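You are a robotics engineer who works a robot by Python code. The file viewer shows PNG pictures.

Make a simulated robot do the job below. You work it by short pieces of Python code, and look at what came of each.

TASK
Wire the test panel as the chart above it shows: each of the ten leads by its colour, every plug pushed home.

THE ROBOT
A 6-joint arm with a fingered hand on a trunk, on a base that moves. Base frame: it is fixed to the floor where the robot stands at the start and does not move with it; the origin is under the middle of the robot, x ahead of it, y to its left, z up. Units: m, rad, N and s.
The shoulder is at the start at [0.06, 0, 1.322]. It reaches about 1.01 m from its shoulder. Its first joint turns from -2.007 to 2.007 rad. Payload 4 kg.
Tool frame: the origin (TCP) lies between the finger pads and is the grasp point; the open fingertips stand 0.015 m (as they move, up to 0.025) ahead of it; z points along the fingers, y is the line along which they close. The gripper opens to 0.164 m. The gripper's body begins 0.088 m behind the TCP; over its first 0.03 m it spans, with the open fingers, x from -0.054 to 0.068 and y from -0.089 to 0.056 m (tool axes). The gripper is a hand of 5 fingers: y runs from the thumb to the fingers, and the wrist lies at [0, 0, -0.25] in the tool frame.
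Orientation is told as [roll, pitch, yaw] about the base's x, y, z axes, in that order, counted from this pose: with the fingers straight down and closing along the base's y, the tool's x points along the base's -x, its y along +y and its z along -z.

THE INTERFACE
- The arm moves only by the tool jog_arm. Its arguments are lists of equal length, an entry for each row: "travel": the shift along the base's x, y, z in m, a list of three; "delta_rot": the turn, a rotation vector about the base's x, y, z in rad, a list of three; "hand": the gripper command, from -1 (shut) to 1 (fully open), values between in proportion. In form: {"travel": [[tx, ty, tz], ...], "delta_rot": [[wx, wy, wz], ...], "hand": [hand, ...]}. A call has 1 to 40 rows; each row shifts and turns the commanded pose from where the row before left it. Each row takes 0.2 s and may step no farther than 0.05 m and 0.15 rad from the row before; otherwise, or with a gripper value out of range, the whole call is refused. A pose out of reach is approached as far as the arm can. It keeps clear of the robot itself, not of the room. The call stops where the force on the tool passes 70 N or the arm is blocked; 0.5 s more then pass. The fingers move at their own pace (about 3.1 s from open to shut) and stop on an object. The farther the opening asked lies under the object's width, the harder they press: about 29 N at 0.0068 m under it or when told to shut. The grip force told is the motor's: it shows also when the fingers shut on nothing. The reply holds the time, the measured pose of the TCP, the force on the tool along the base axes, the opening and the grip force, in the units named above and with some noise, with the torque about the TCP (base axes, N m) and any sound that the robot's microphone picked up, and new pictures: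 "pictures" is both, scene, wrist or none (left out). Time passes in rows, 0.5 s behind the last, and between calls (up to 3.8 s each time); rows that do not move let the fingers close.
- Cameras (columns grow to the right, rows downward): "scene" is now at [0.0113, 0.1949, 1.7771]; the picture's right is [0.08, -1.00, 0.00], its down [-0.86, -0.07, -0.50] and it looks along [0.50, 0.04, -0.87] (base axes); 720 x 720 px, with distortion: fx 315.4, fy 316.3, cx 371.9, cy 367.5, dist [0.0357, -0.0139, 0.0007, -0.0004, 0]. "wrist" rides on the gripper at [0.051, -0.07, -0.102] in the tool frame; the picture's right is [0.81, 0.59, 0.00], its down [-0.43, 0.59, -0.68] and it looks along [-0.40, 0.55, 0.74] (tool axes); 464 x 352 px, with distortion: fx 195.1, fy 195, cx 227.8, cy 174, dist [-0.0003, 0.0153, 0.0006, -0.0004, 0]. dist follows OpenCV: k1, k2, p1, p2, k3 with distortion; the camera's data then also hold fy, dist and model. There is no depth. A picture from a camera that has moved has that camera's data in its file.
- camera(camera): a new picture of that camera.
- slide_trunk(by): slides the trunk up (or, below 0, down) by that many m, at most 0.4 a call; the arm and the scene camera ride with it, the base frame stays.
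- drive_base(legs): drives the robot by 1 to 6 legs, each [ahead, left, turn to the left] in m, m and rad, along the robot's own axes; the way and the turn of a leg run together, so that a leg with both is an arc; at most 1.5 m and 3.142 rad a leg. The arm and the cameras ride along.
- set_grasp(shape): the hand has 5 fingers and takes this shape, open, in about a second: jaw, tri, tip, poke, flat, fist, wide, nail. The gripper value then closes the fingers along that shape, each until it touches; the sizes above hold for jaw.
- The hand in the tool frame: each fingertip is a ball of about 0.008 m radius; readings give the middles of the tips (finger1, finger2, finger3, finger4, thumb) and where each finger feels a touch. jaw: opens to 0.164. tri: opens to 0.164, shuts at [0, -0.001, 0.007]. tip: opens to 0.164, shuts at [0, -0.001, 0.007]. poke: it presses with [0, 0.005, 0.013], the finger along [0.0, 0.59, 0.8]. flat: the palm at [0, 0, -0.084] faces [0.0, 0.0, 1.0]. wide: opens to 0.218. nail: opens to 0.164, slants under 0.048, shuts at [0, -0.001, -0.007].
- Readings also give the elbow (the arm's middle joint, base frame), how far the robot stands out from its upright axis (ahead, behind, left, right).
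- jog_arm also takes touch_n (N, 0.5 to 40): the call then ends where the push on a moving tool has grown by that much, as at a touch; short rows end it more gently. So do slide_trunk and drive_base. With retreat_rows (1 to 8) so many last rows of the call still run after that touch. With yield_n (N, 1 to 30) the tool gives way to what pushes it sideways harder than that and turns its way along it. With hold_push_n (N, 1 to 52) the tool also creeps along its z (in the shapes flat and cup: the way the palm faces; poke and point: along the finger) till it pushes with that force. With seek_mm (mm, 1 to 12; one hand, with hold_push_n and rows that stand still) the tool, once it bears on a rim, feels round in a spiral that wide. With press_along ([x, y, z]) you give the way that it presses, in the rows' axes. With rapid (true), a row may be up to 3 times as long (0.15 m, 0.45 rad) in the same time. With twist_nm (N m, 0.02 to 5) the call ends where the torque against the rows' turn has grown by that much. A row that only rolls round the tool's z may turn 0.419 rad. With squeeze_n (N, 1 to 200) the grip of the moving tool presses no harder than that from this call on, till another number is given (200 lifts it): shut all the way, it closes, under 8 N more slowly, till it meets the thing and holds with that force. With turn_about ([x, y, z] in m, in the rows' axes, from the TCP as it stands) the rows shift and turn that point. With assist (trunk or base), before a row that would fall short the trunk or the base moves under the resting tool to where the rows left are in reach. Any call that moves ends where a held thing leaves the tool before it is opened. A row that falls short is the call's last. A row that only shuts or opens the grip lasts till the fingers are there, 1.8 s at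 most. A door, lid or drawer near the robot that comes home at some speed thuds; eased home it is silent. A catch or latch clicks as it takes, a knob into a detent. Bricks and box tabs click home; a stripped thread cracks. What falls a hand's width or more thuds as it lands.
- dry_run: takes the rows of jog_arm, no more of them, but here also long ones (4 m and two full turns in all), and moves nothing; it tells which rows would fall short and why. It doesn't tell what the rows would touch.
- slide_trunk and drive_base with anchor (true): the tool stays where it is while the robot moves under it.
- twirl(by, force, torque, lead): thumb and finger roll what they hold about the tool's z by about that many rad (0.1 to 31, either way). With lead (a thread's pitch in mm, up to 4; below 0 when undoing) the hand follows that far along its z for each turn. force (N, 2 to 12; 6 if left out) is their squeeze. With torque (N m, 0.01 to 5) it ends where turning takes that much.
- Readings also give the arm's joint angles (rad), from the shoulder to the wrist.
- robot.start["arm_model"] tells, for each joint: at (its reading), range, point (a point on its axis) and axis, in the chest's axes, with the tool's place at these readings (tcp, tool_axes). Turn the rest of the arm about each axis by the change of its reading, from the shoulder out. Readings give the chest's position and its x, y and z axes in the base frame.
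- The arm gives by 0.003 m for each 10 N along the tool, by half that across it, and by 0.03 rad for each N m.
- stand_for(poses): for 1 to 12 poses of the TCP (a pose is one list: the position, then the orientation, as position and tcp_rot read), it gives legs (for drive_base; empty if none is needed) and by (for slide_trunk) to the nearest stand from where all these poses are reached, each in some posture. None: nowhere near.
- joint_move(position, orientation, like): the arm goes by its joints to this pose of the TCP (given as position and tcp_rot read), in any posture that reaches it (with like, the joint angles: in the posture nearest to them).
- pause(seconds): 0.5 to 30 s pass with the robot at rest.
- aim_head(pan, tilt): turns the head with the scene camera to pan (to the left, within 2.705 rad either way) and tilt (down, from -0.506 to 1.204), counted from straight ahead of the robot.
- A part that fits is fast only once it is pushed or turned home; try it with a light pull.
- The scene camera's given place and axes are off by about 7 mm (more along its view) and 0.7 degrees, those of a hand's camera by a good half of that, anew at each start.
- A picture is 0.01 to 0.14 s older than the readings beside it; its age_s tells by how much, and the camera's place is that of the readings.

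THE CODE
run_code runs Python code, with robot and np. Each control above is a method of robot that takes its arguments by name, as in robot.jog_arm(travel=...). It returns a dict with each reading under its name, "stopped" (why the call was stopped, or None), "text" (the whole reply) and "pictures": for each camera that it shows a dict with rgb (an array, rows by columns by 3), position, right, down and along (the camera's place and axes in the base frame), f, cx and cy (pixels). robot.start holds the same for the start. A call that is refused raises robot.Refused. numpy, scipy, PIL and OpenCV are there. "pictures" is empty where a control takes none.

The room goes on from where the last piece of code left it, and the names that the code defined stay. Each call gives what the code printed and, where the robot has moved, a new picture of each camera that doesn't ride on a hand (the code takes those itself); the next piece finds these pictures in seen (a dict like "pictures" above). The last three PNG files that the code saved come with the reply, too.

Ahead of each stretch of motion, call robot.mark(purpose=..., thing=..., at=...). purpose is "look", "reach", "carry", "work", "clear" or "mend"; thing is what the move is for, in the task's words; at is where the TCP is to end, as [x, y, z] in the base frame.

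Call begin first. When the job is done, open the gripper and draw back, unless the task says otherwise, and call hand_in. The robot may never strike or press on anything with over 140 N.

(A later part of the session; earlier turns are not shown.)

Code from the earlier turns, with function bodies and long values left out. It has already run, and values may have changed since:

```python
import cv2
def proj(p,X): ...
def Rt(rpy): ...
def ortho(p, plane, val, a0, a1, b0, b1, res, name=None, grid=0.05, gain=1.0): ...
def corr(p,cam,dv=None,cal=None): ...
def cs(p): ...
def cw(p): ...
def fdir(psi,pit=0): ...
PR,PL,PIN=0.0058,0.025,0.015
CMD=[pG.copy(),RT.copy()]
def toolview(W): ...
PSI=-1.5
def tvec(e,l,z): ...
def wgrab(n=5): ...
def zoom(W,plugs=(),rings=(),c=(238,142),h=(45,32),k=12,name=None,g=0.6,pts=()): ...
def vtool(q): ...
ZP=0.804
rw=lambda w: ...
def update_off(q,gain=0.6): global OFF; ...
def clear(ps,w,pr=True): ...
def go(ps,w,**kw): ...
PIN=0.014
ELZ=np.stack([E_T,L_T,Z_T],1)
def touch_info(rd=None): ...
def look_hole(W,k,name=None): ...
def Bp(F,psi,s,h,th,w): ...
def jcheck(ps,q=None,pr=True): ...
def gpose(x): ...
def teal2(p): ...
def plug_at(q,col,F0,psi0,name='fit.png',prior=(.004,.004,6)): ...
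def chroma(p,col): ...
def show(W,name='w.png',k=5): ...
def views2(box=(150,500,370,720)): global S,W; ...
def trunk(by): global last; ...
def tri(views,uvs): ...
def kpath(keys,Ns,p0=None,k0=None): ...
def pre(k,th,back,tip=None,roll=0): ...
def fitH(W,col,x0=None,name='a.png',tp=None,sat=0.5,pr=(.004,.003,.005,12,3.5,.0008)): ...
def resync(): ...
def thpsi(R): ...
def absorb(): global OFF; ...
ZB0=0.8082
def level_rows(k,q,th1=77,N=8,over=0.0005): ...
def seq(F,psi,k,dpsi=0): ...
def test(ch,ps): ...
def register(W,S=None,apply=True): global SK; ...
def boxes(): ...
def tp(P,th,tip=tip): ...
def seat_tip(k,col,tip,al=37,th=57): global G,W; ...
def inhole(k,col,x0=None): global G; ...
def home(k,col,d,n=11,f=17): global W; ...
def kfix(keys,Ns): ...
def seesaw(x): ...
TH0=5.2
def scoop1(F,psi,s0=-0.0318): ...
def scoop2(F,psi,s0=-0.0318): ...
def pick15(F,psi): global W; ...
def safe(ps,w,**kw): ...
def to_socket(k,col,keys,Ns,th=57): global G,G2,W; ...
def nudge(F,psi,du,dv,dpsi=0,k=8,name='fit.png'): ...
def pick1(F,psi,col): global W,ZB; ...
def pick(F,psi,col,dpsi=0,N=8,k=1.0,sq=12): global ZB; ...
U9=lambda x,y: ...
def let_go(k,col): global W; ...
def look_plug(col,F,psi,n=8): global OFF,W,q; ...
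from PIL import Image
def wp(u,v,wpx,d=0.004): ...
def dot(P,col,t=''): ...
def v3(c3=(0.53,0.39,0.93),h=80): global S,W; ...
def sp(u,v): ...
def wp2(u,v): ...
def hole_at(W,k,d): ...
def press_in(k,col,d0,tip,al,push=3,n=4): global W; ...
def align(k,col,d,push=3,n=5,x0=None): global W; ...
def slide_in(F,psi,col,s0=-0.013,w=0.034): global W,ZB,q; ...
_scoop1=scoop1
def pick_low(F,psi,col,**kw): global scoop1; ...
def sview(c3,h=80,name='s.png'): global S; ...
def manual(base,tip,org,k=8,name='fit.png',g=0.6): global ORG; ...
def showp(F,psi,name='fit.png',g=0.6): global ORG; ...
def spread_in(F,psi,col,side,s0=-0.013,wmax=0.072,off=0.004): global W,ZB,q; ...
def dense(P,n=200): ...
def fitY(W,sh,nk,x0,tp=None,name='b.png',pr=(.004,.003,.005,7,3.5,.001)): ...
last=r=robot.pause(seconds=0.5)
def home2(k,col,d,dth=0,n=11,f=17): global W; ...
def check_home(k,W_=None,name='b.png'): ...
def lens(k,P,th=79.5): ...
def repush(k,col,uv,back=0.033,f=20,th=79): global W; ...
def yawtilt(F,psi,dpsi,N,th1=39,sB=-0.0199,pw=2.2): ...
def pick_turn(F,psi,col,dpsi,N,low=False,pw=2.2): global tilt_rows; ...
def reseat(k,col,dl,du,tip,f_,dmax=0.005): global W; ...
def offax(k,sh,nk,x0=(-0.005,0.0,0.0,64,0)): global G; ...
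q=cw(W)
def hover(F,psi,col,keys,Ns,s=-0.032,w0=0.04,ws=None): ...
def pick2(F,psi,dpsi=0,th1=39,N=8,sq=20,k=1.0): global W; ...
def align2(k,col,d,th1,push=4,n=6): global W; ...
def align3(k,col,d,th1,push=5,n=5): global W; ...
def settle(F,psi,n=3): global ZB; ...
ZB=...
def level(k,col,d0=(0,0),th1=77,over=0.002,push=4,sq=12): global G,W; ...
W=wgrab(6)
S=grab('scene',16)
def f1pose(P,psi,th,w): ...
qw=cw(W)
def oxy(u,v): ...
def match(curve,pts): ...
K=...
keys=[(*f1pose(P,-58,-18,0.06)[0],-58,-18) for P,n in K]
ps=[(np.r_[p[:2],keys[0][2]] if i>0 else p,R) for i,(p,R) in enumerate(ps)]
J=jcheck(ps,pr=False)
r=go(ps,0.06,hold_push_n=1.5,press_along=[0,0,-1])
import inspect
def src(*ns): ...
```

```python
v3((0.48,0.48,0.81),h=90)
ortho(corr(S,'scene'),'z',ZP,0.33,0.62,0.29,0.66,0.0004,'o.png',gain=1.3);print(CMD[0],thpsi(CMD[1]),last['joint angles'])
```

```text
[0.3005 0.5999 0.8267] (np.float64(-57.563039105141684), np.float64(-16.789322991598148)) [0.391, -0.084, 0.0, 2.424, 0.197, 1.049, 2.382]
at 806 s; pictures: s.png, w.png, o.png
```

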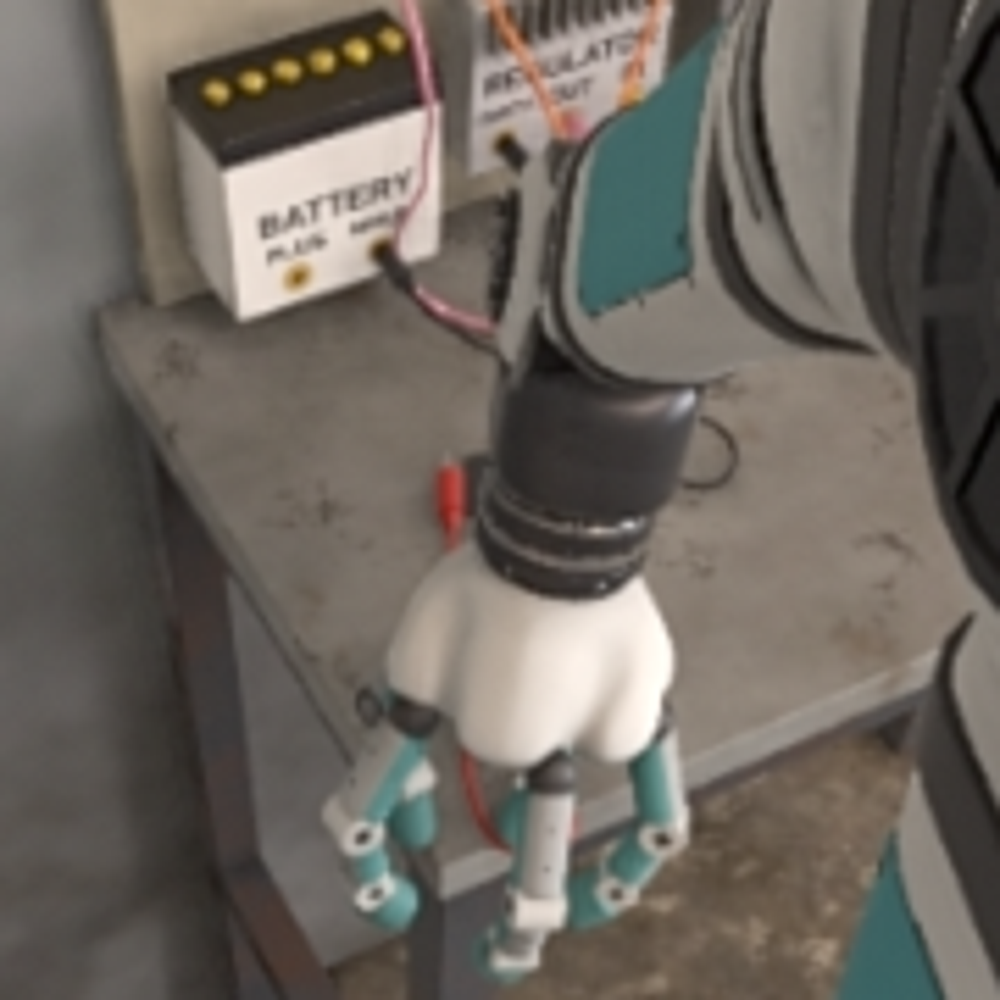

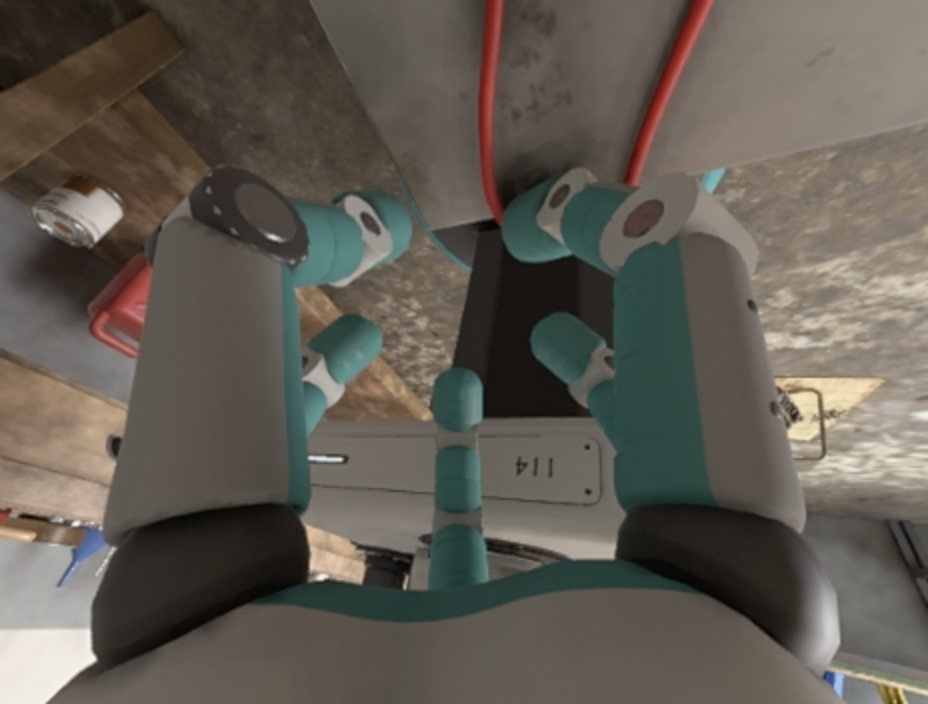

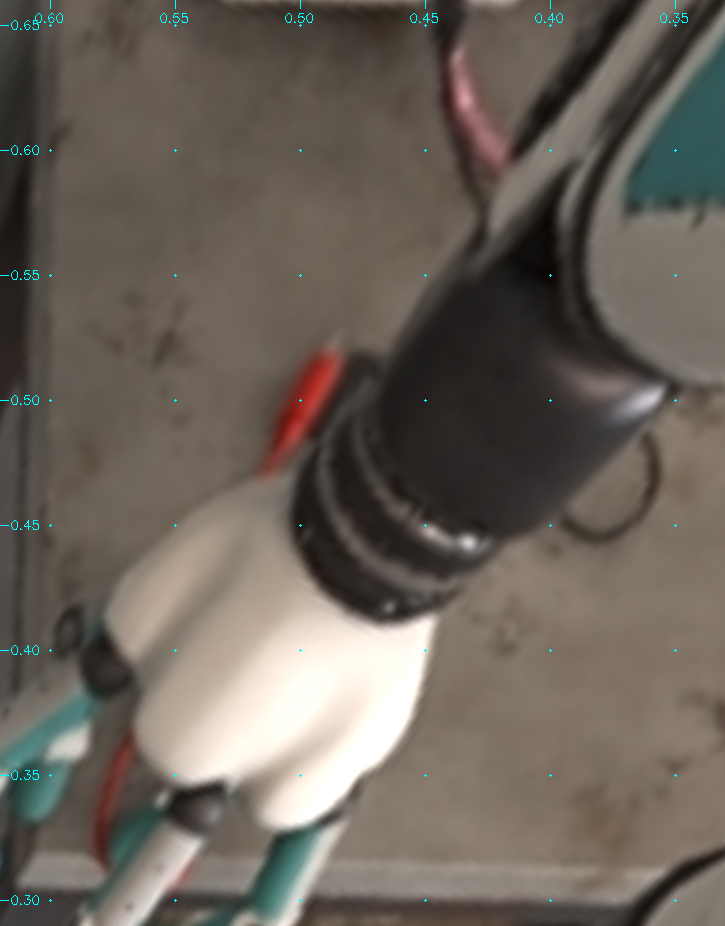

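```python
F=np.array([0.516,0.492,ZP]);psi=-26.
p=CMD[0]
keys=[(p[0]+0.004,p[1]-0.003,p[2]+0.008,-57,-16),(p[0]+0.03,p[1]-0.018,p[2]+0.04,-52,-10),(0.43,0.53,0.862,-34,2)]
ph,Rh=Bp(F,psi,-0.032,0.022,5,0.032);ps=kfix(keys+[(*ph,psi,5)],[2,3,5,6])
print(np.array([x[0] for x in ps]).round(3));print(safe(ps,[0.06]*3+[0.05,0.04]+[0.032]*11,table=-5))
```

```text
[[0.301 0.599 0.829]
 [0.304 0.597 0.835]
 [0.31  0.594 0.845]
 [0.318 0.589 0.857]
 [0.33  0.582 0.867]
 [0.347 0.573 0.872]
 [0.366 0.563 0.873]
 [0.387 0.552 0.871]
 [0.409 0.541 0.867]
 [0.43  0.53  0.862]
 [0.45  0.521 0.856]
 [0.468 0.513 0.851]
 [0.483 0.506 0.846]
 [0.494 0.502 0.842]
 [0.501 0.499 0.84 ]
 [0.504 0.498 0.839]]
clearance mm {'table': (np.float64(5.1), 0)} of 16
rows 16 max joint step 0.06 ik err 0.0000 q end [ 0.32  0.25  1.95 -0.02  0.85  2.03] j5 min 0.85 j6 2.03 2.42
True
at 806 s; pictures: none, as the robot has not moved
```

```python
F,psi=hover(F,psi,'red',keys,[2,3,4,6],ws=[0.06]*3+[0.05,0.04]);show(W)
```

```text
clearance mm {'table': (np.float64(5.0), 0)} of 15
rows 15 max joint step 0.07 ik err 0.0000 q end [ 0.32  0.25  1.95 -0.02  0.85  2.03] j5 min 0.85 j6 2.03 2.42
   cmd-meas mm [-0.   1.7  2.8] rot mrad [-4.  2.  8.]
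[0.5039, 0.4962, 0.836] None [-0.8, -0.6, -0.1] 0.0239 0.0062
vis-cmd [ 1.1 -1.1 -3.4] OFF [ 1.1 -1.1 -3.4]
plug red [0.5142 0.4929 0.804 ] -27.4 sd [0.0001 0.0001 0.3431] (0.17, np.float64(0.63))
at 810 s; pictures: scene, fit.png, w.png
```

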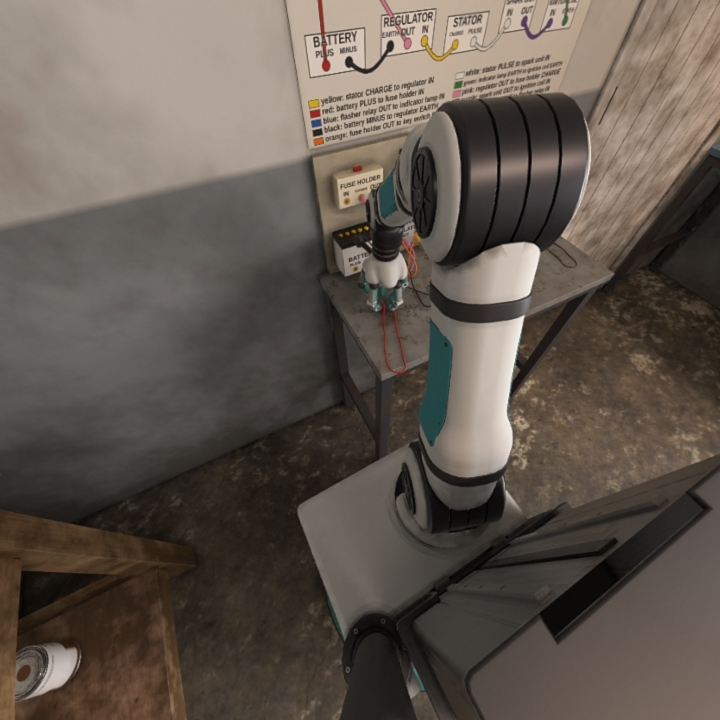

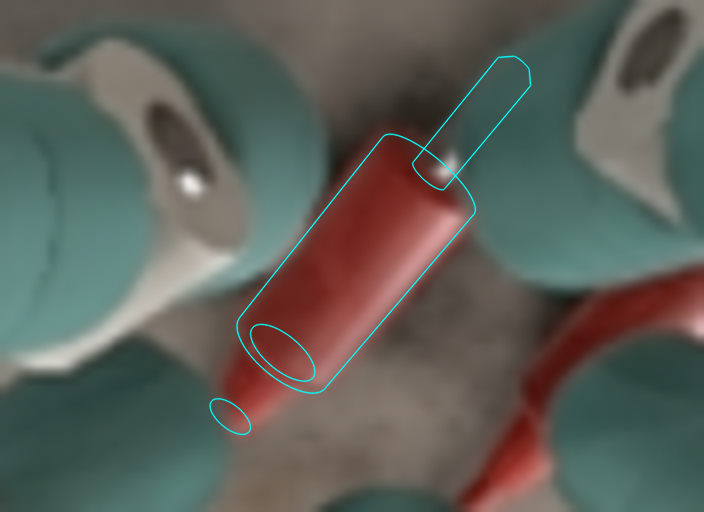

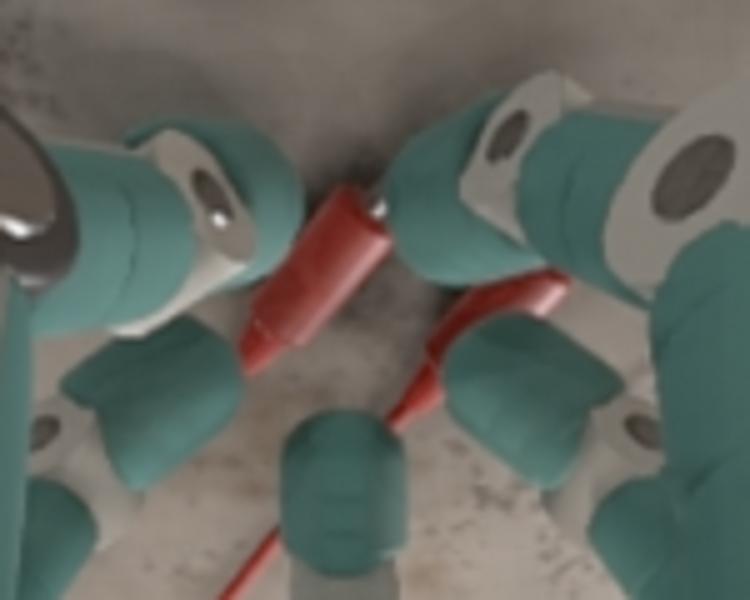

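```python
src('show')
ortho(q,'z',ZP,0.44,0.54,0.44,0.55,0.00014,'o.png',grid=0.01,gain=1.3)
F1,psi1=F.copy(),psi
```

```text
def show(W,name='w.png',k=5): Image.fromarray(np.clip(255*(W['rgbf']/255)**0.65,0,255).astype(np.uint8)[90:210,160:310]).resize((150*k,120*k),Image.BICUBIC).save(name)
at 810 s; pictures: o.png
```

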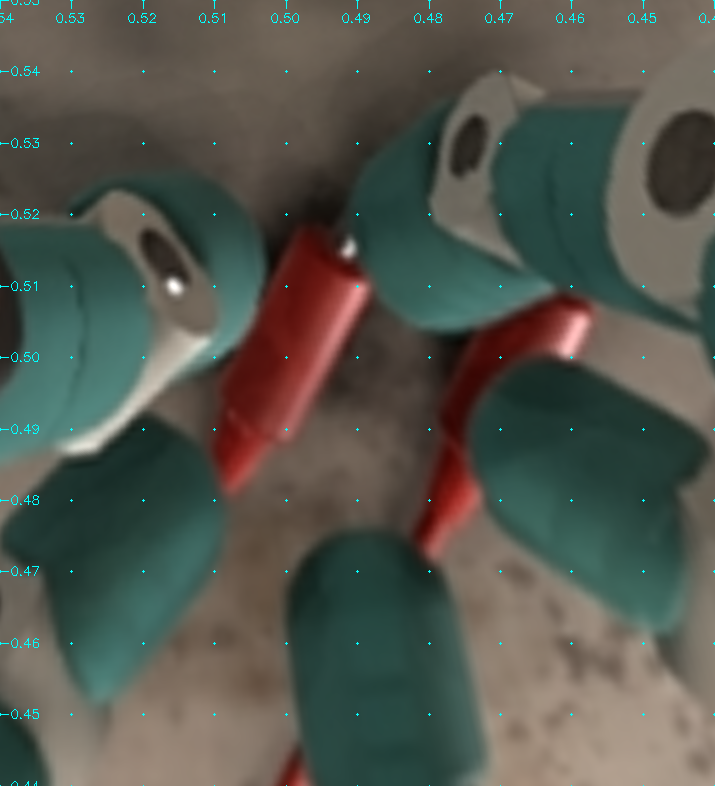

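```python
def pick_side(F,psi,col,side,off=0.0035,**kw):
    global scoop1
    def sc(F,psi,s0=-0.0318):
        n_=np.array([-fdir(psi)[1],fdir(psi)[0],0])
        return [Bp(F-side*off*o*n_,psi,s0,h,th,0.0316) for h,th,o in((0.013,5,1),(0.0085,5,1),(0.0062,5,0.75),(0.0055,5,0.1),(0.004,5.1,0),(0.002,TH0,0),(0.0005,TH0,0),(0.0005,TH0,0))]
    scoop1=sc
    try: return pick(F,psi,col,**kw)
    finally: scoop1=_scoop1
print(TH0,rw(0.032),PSI)
print(pick_side(F,psi,'red',-1,dpsi=35,N=12,k=1.3))
```

```text
5.2 0.0237 -1.5
   cmd-meas mm [ 0.3 -0.6 -1.5] rot mrad [-6. -2. -2.]
[0.5019, 0.4997, 0.8181] [-0.5, -0.3, 1.0] 0.01
T [-19.4 -14.3   6.1] [-19.1  13.4   6.2] r [23.9 24.5 24.1 23.3 24.4] g 0.0 | o1 [-1.3 -0.   8.9]
   cmd-meas mm [ 0.3 -1.  -2.1] rot mrad [-4. -0. -1.]
[0.5019, 0.5001, 0.8178] [0.3, 0.0, 2.0] 2.27
T [-19.4 -14.3   6.1] [-19.1  13.4   6.2] r [24.3 24.5 24.1 23.3 24.4] g 0.1 | o1 [-1.2 -0.7  9.2]
   cmd-meas mm [ 1.  -0.7 -4.6] rot mrad [-6. -2. -1.]
[0.5012, 0.4998, 0.8194] [0.9, 0.8, 1.9] 2.43
T [-19.4 -14.3   6.1] [-19.1  13.4   6.2] r [24.9 24.5 24.1 23.3 24.4] g 0.0 | o1 [-3.1 -2.   9.8]
   cmd-meas mm [ 0.7 -0.9 -5. ] rot mrad [-4. -0. -1.]
[0.5015, 0.5, 0.8189] [0.9, -0.7, 4.5] 3.54
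T [-19.4 -14.3   6.1] [-19.1  13.4   6.2] r [23.7 24.4 24.1 23.3 24.4] g 0.0 | o1 [-0.8 -1.5  9.2]
STOP 1
False
at 814 s; pictures: scene, w.png
```

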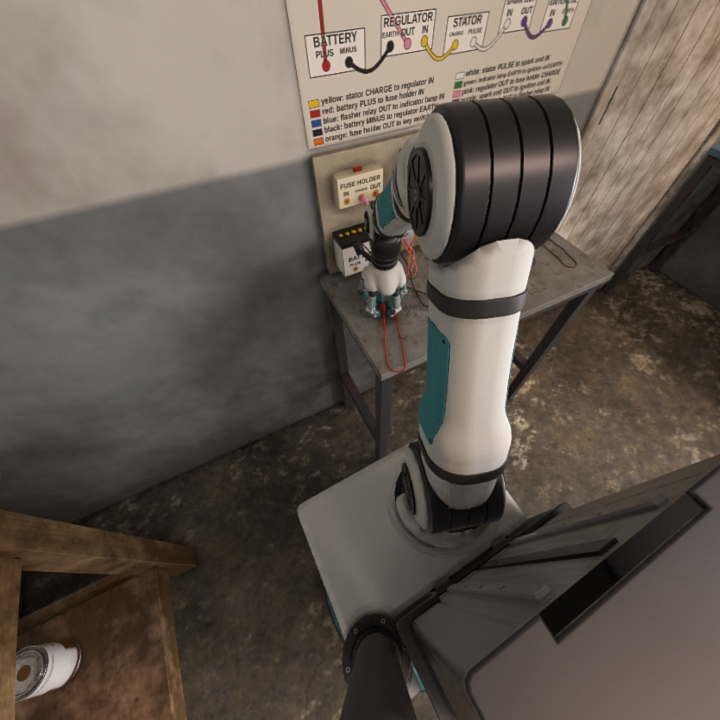

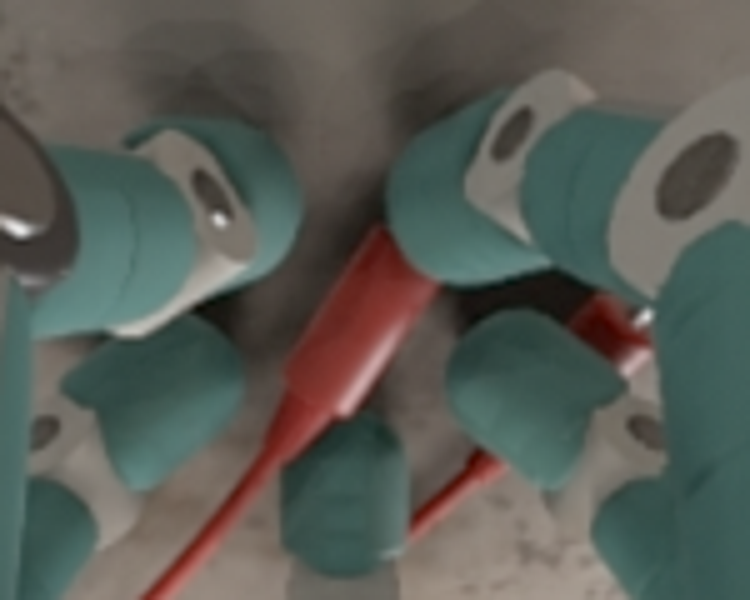

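```python
print(ZB,ZB0);print(settle(F,psi,2),ZB)
```

```text
0.8047 0.8082
   cmd-meas mm [ 0.9 -1.  -3.9] rot mrad [-0.  4. -1.]
[0.5013, 0.5001, 0.8169] [1.2, -0.2, 6.3] 6.24
T [-19.4 -14.3   6.1] [-19.1  13.4   6.2] r [22.9 24.4 24.1 23.3 24.4] g 0.1 | o1 [-0.3 -1.7  9.2]
(6.24, [[0.0221, -0.0049, 0.0157], None, None, None, None]) 0.804172
at 815 s; pictures: scene
```

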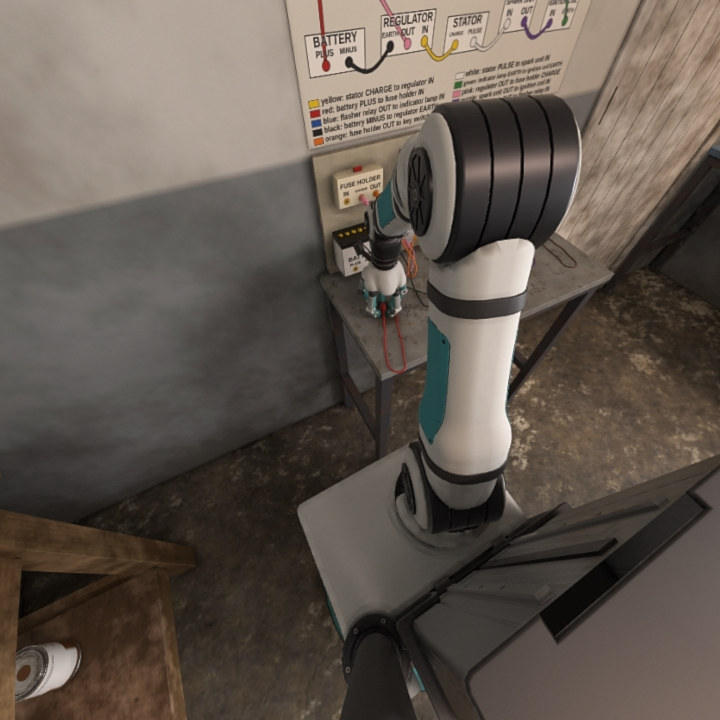

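```python
W=wgrab(6);show(W);q=cw(W)
R=Rt(last['tcp_rot']);print(np.array([np.array(last['position'])+R@np.array(t) for t in last['fingertips']]).round(4),thpsi(R),thpsi(CMD[1]),vtool(q)[0],thpsi(vtool(q)[1]))
print(plug_at(q,'red',F,psi));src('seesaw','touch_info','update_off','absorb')
```

```text
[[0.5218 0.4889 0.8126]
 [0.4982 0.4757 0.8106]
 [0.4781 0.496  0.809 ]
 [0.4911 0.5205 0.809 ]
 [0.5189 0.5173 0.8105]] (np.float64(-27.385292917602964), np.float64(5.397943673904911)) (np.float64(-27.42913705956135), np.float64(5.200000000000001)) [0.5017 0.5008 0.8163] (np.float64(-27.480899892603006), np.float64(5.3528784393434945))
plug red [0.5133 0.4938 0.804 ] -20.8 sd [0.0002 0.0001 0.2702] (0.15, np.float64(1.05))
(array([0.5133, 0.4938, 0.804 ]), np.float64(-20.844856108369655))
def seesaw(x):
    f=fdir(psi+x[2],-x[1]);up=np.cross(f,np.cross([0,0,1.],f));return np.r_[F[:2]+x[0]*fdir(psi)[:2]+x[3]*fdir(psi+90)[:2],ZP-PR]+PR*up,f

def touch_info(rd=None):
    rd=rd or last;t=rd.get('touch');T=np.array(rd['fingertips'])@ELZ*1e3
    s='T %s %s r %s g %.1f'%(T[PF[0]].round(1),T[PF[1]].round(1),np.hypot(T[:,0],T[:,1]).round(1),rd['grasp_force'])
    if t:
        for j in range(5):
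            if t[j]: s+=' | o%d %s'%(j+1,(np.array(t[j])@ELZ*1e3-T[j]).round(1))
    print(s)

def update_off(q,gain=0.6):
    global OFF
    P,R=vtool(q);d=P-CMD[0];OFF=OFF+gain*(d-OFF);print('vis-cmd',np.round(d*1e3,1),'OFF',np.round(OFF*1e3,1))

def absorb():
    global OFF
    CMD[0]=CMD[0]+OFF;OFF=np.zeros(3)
at 815 s; pictures: w.png, fit.png
```

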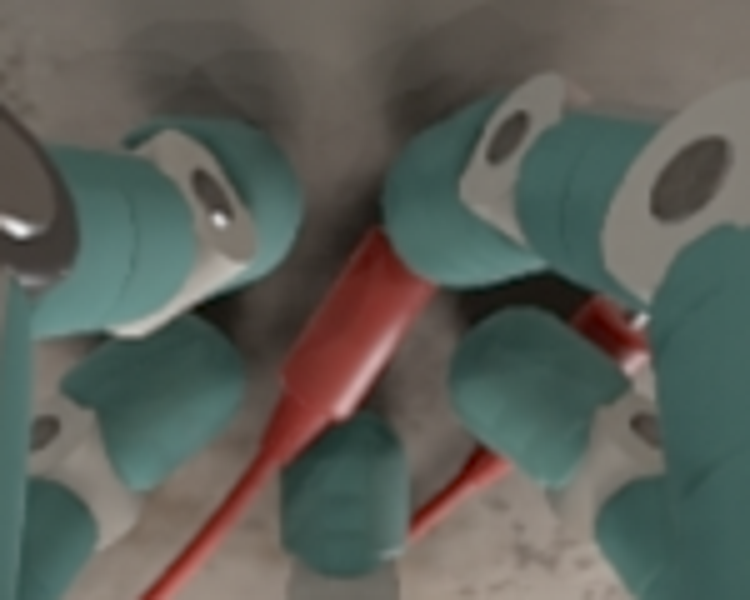

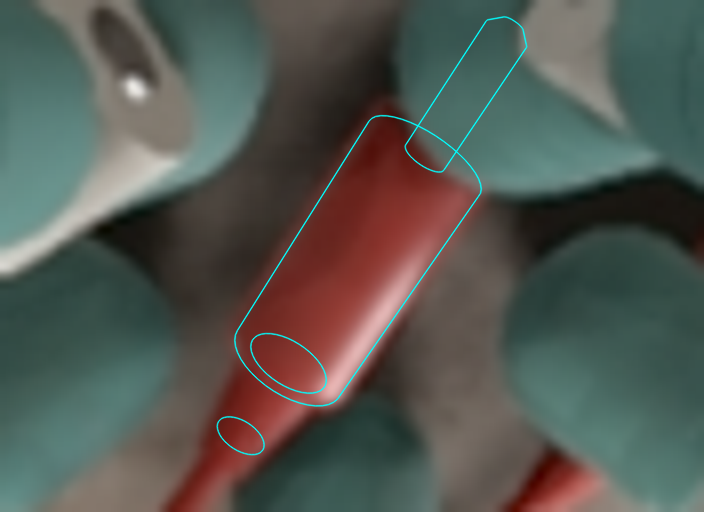

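```python
ZB+=0.0006
ok=pick15(F,psi)
if ok: ok=pick2(F,psi,dpsi=35,N=12,k=1.3,sq=11)
print(ok)
```

```text
cmd-meas mm [ 1.8 -1.3 -1.1] rot mrad [-10.  -6.   0.]
[0.5066, 0.4972, 0.8161] [-0.5, 1.4, 0.1] 0.029
T [-15.5 -11.5   5. ] [-14.   10.4   4.5] r [18.8 15.9 19.3 17.4 17.2] g 4.7 | o1 [-4.9  0.4  2.9] | o3 [ 3.5  5.5 -1.1] | o4 [ 2.5 -6.4  0.2]
clearance mm {'table': (np.float64(-2.1), 11)} of 12
rows 12 max joint step 0.31 ik err 0.0000 q end [0.52 0.11 2.37 1.36 0.4  0.01] j5 min 0.37 j6 0.01 2.02
   cmd-meas mm [ 1.6 -1.3 -2.4] rot mrad [-9. -8. -6.]
[0.5017, 0.5042, 0.8229] [0.0, 0.2, -0.5] 0.0271 None
T [-11.2 -10.1   2.7] [-12.6  10.3   4.2] r [16.6 14.3 15.1 16.3 14.2] g 6.8 | o1 [-1.6 -0.   8.9] | o2 [-0.8  7.9  2.5] | o3 [ 2.3  4.3 -0.8] | o4 [ 3.  -5.2 -0.1]
   cmd-meas mm [ 1.6 -1.3 -1.9] rot mrad [-9. -8. -6.]
[0.5017, 0.5042, 0.8227] [0.7, 0.2, 0.6] 0.0274
T [-9.7 -9.1  2.3] [-10.7  10.8   2.7] r [17.  11.  13.3 15.2 11.8] g 10.4 | o1 [-2.6  0.7  8.5] | o2 [0.2 3.2 6. ] | o3 [ 2.1  4.1 -1.4] | o4 [ 2.8 -4.6  0.6] | o5 [-3.4 -4.4  1.2]
True
at 820 s; pictures: scene, w.png
```

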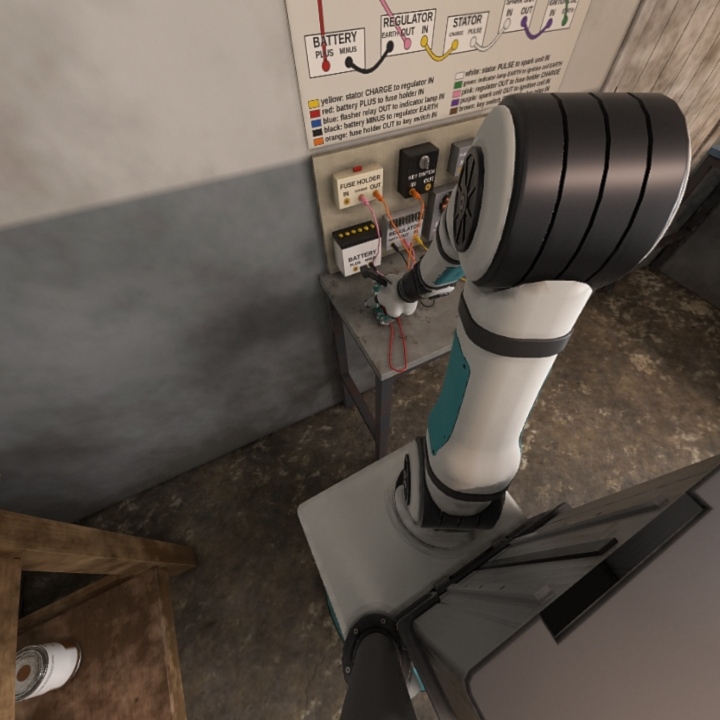

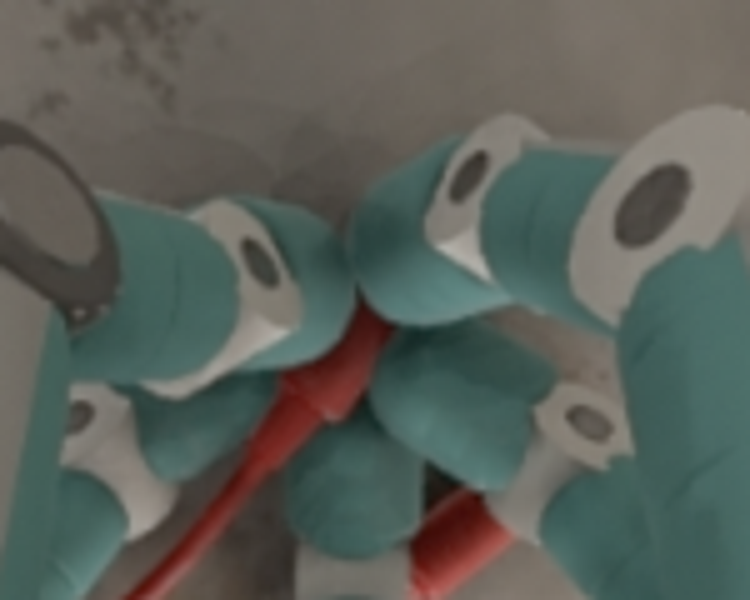

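```python
ZB=ZB0;resync();print(CMD[0],thpsi(CMD[1]),pre('batP',57,0.015)[0])
print(to_socket('batP','red',[(0.528,0.510,0.845,5,48)],[4,6]))
```

```text
[0.5016 0.5042 0.8226] (np.float64(8.019374874421446), np.float64(38.273282207897054)) [0.5858 0.5127 0.835 ]
clearance mm {'table': (np.float64(4.5), 0)} of 10
rows 10 max joint step 0.18 ik err 0.0000 q end [ 0.39  0.25  2.35  2.48  0.51 -0.87] j5 min 0.40 j6 -0.87 0.03
   cmd-meas mm [-1.2 -0.7 -0.8] rot mrad [6. 8. 3.]
[0.587, 0.5134, 0.8358] [-0.1, 0.3, 0.4] None
T [-9.7 -9.1  2.3] [-10.7  10.8   2.7] r [17.  11.  13.3 15.2 11.8] g 10.7 | o1 [-2.3  0.6  8.5] | o2 [0.2 3.2 5.2] | o3 [ 2.5  4.1 -1.4] | o4 [ 2.  -4.9 -0.1] | o5 [-3.3 -4.9  2.2]
ring [ 3.  -0.5] [0.12 0.12] 62 hole [ 3.2 -0.6] 39
refine ['batP'] [-2.1  0.3  0.3 -0.1 -0.4 -0.1] max res 0.4
shoulder [-5.8  1.7 -0.7] alpha 41.7 yaw -9.3 D 11.6 tip [22.9 -4.6 24.9] sd [1.3 1.  1.5] a 18.0 [ 0.1  0.2  0.3 -1.4  0.1] dil 0.28
shoulder [-5.5  0.6  2.3] alpha 37.6 yaw -3.5 D 12.5 tip [25.3 -1.8 26.1] sd up 1.4 lat 1.6 a_pair 28.6 below 3.0 6 [-0.3  0.2  0.3 -1.6]
True
at 823 s; pictures: scene, a.png, w.png
```

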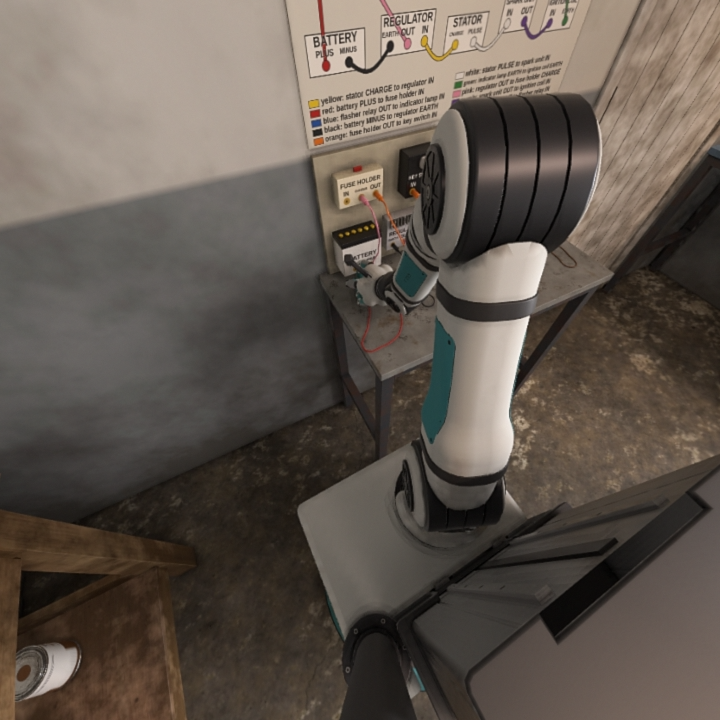

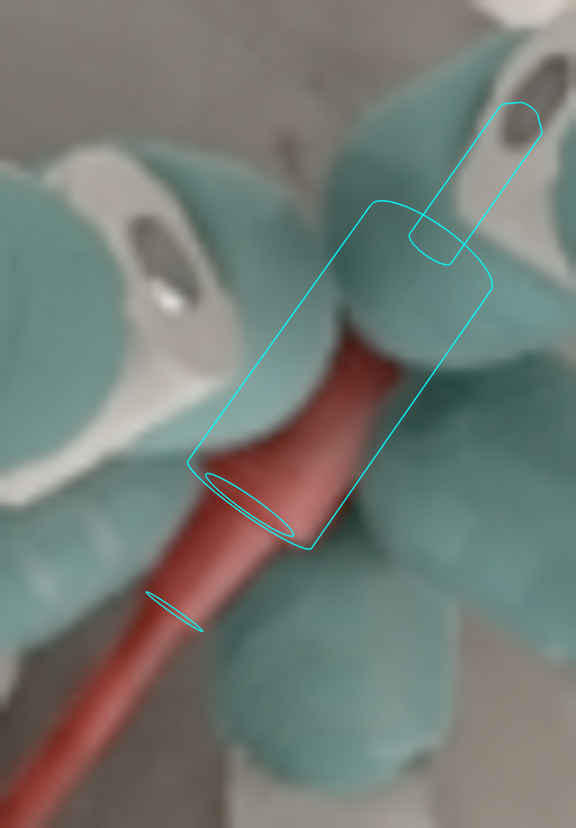

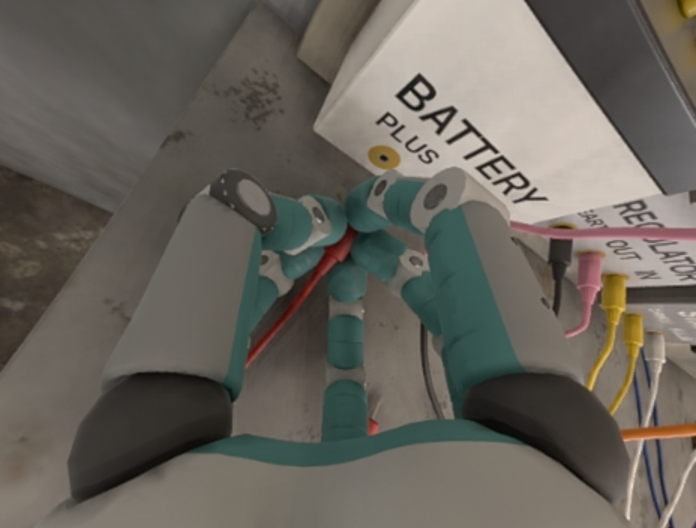

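```python
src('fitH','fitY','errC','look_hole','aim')
W=wgrab(12);look_hole(W,'batP');zoom(toolview(W),[],c=(226,160),h=(32,46),k=9,g=0.5,name='a.png')
```

```text
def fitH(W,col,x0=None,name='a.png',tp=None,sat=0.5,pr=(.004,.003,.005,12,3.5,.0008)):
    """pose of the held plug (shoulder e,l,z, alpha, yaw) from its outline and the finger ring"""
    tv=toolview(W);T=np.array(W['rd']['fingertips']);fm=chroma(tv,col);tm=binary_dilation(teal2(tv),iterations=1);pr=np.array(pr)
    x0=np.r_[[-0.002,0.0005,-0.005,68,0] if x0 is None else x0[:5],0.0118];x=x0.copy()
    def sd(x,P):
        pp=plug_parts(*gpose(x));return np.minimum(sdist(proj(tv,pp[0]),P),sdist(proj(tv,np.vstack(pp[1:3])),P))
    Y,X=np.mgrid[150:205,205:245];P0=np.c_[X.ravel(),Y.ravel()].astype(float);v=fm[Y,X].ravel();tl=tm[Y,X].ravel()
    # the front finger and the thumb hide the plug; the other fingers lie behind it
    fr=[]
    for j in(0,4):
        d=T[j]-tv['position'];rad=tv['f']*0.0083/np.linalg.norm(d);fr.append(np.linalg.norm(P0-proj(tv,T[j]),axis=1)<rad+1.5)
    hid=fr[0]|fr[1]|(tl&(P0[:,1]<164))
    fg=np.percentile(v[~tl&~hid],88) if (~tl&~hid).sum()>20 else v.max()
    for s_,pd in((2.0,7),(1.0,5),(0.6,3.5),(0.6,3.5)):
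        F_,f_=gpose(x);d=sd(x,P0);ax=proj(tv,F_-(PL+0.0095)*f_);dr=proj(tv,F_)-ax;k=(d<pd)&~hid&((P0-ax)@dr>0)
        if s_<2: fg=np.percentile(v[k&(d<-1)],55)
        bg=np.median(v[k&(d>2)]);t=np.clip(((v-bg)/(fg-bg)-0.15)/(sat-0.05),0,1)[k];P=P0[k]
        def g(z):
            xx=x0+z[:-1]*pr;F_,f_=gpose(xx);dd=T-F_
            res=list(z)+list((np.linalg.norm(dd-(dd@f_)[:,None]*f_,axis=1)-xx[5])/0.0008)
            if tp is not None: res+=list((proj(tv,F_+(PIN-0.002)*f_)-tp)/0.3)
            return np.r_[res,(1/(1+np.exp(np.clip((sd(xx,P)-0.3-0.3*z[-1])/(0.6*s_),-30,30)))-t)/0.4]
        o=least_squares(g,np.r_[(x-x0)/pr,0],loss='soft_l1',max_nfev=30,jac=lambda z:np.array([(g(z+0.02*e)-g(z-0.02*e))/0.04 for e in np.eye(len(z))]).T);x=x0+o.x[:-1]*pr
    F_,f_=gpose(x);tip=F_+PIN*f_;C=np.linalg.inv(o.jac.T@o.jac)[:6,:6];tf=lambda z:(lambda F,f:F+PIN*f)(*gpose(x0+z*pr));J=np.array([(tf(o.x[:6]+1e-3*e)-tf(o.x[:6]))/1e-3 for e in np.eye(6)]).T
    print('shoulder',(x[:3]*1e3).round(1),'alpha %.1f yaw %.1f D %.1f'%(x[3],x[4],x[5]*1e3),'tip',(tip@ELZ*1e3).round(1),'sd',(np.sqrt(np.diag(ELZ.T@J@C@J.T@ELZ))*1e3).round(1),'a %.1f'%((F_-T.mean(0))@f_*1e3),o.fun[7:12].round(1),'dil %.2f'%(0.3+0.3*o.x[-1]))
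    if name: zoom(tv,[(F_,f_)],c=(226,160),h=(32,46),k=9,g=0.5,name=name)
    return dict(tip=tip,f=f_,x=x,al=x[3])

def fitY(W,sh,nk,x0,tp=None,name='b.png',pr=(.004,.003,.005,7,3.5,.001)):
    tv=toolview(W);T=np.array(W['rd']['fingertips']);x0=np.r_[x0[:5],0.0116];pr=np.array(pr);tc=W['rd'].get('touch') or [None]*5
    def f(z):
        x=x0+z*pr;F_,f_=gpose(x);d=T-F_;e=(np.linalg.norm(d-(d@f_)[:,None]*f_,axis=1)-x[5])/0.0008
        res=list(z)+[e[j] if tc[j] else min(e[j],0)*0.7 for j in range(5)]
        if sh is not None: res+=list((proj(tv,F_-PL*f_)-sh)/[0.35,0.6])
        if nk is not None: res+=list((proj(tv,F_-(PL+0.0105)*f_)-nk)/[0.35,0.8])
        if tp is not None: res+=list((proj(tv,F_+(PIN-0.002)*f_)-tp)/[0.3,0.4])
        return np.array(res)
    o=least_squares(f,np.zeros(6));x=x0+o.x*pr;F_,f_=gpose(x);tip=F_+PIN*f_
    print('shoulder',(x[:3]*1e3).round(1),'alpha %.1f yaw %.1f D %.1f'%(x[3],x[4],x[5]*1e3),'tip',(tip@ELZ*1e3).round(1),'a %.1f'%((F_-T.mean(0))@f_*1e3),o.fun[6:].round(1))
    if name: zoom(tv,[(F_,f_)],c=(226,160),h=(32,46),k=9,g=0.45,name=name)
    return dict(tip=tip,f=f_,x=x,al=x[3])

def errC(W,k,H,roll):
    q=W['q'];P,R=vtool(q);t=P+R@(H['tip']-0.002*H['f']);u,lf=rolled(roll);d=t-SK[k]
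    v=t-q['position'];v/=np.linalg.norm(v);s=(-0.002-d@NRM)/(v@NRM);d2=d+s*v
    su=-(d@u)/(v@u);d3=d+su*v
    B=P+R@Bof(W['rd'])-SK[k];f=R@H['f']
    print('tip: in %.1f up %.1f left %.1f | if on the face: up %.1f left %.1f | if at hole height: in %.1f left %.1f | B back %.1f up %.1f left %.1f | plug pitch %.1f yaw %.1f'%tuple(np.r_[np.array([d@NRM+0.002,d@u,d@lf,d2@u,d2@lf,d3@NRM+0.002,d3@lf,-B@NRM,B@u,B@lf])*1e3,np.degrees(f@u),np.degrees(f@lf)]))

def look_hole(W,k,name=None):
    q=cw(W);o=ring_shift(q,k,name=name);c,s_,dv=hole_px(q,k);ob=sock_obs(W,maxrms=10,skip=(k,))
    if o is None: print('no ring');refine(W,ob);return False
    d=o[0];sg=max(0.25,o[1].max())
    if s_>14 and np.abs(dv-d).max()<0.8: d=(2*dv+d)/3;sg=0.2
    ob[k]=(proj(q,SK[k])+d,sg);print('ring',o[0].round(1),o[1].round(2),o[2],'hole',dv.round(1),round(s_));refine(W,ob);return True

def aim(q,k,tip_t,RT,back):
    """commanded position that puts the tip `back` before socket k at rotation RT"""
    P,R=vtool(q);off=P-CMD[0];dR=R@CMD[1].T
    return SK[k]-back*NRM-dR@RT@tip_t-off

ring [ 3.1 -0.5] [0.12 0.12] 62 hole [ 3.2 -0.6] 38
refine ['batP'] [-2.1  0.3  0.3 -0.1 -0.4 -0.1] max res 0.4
at 823 s; pictures: a.png
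```

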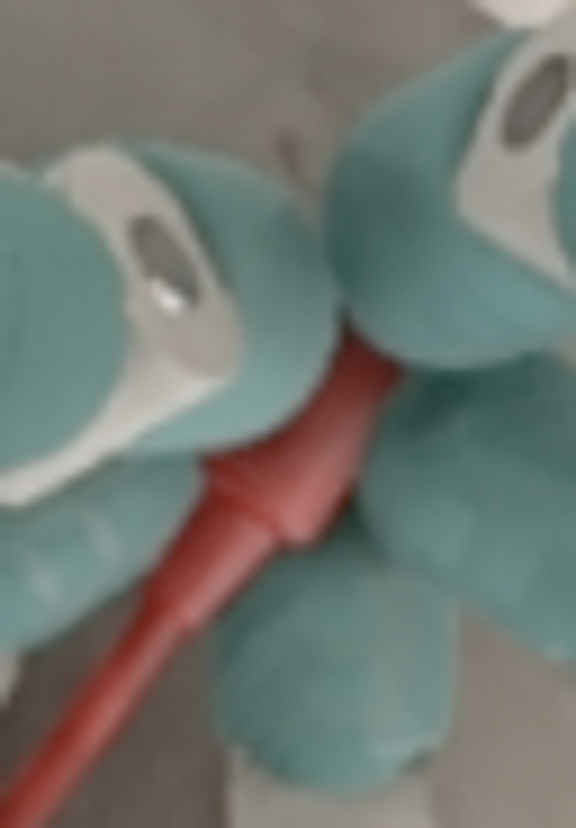

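```python
print((np.array(W['rd']['fingertips'])@ELZ*1e3).round(1))
for yw in(0,-8):
    G=fitY(W,U9(250,505),U9(168,615),[-0.005,0.001,0.0,42,yw],pr=(.004,.003,.005,10,6,.001))
TT=[]
for i in range(6):
    rd=robot.camera(camera='wrist');
    if rd.get('touch'): TT.append([np.array(t)@ELZ*1e3 if t else [np.nan]*3 for t in rd['touch']])
print(np.nanmean(TT,0).round(1) if TT else rd.keys())
```

```text
[[ 17.    0.6   4.2]
 [  3.8 -10.4   0.9]
 [ -9.7  -9.1   2.3]
 [-10.7  10.8   2.7]
 [  3.2  11.4   1.5]]
shoulder [-5.9  1.6 -0.7] alpha 40.1 yaw -9.4 D 11.4 tip [23.6 -4.8 24.1] a 18.0 [-0.2  0.2  0.5 -1.1  0.4 -0.1  0.1  0.4  0.3]
shoulder [-5.7  1.7 -0.9] alpha 41.2 yaw -10.4 D 11.4 tip [23.2 -5.4 24.3] a 18.0 [-0.1 -0.   0.6 -1.   0.4  0.1  0.2  0.2  0.2]
dict_keys(['stopped', 'text', 'taken', 'pictures'])
at 823 s; pictures: b.png
```

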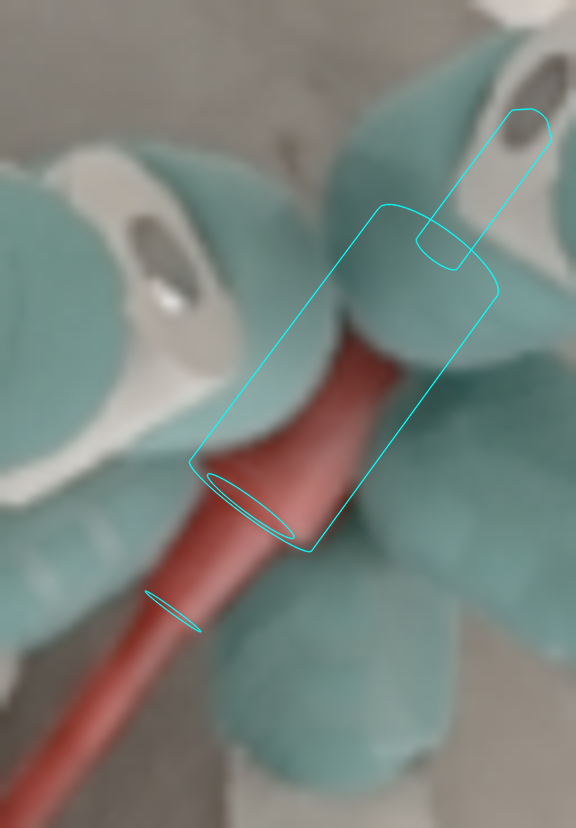

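```python
W=wgrab(16);look_hole(W,'batP');tv=toolview(W)
for al,yw in((41,0),(41,-4),(41,-9),(46,0),(36,0)):
    F_,f_=gpose(np.array([-0.0057,0.0012,-0.0005,al,yw]));a=proj(tv,F_-PL*f_);b=proj(tv,F_);n_=proj(tv,F_-(PL+0.0105)*f_)
    print(al,yw,'dir',np.degrees(np.arctan2(b[0]-a[0],a[1]-b[1])).round(1),'sh',((a-[194,114]+.5)*9).round(),'nk',((n_-[194,114]+.5)*9).round(),'tip',((proj(tv,F_+PIN*f_)-[194,114]+.5)*9).round())
im=W['rgbf'].astype(np.float32);us=im+1.2*(im-cv2.GaussianBlur(im,(0,0),1.0))
c=np.clip(255*(np.clip(us,0,255)/255)**0.6,0,255).astype(np.uint8)[140:200,200:250]
Image.fromarray(c).resize((800,960),Image.LANCZOS).save('a.png')
```

```text
ring [ 3.1 -0.5] [0.12 0.12] 62 hole [ 3.2 -0.6] 38
refine ['batP'] [-2.1  0.3  0.3 -0.1 -0.4 -0.1] max res 0.4
41 0 dir 26.6 sh [256. 505.] nk [194. 628.] tip [478.  63.]
41 -4 dir 30.4 sh [256. 505.] nk [186. 624.] tip [504.  83.]
41 -9 dir 35.1 sh [256. 505.] nk [177. 617.] tip [534. 110.]
46 0 dir 24.8 sh [256. 505.] nk [198. 629.] tip [457.  70.]
36 0 dir 28.5 sh [256. 505.] nk [191. 625.] tip [498.  59.]
at 823 s; pictures: a.png
```

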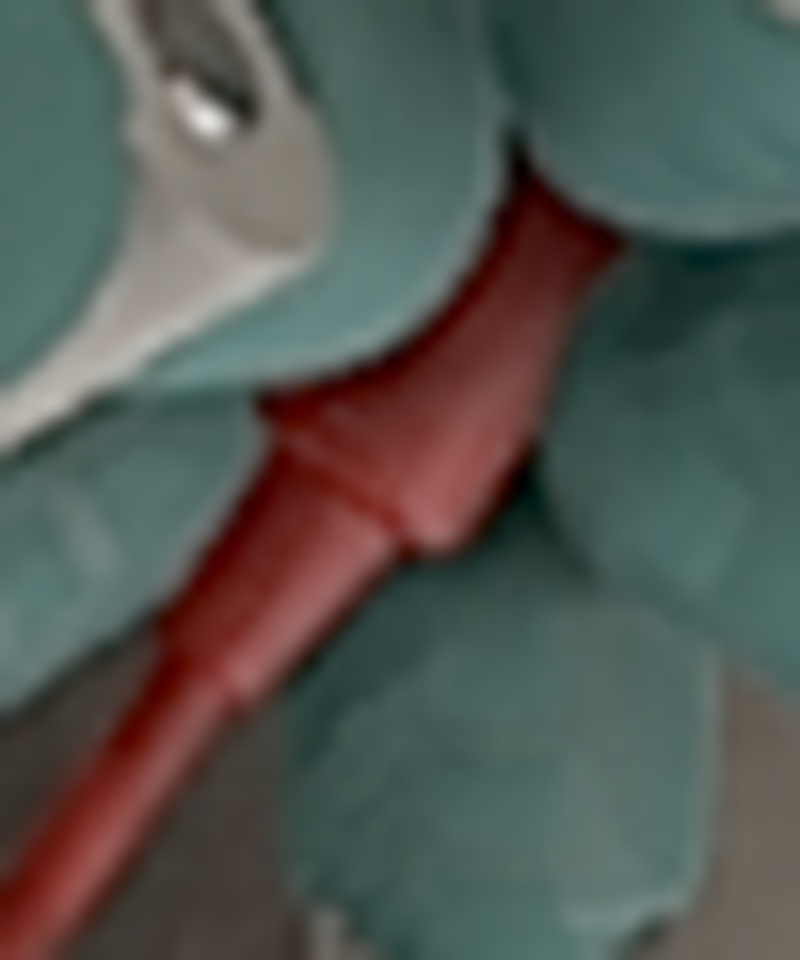

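```python
k='batP';col='red';tip=tvec(.0233,-.0049,.0244);print(seat_tip(k,col,tip,al=41,th=57))
```

```text
clearance mm {'batP': (np.float64(5.2), 6), 'table': (np.float64(8.5), 0)} of 7
rows 7 max joint step 0.02 ik err 0.0000 q end [ 0.36  0.27  2.3   2.5   0.48 -0.86] j5 min 0.48 j6 -0.87 -0.86
   cmd-meas mm [ 0.   1.2 -0.3] rot mrad [7. 7. 6.]
[0.602, 0.5158, 0.8381] [-1.0, 0.7, -0.8] stopped in row 8: 
T [-9.7 -9.1  2.3] [-10.7  10.8   2.7] r [17.  11.  13.3 15.2 11.8] g 11.1 | o1 [-2.6  0.   7.2] | o2 [1.9 3.5 6.4] | o3 [ 1.6  4.5 -1.7] | o4 [ 2.1 -3.7  0.4] | o5 [-4.  -5.4  2.5]
no ring
refine [] [0. 0. 0. 0. 0. 0.] max res None
tip: in 1.4 up 1.8 left -1.9 | if on the face: up 3.7 left -0.9 | if at hole height: in 2.8 left -2.8 | B back 35.1 up -14.2 left 3.9 | plug pitch 16.3 yaw -0.2
True
at 825 s; pictures: scene, a.png
```

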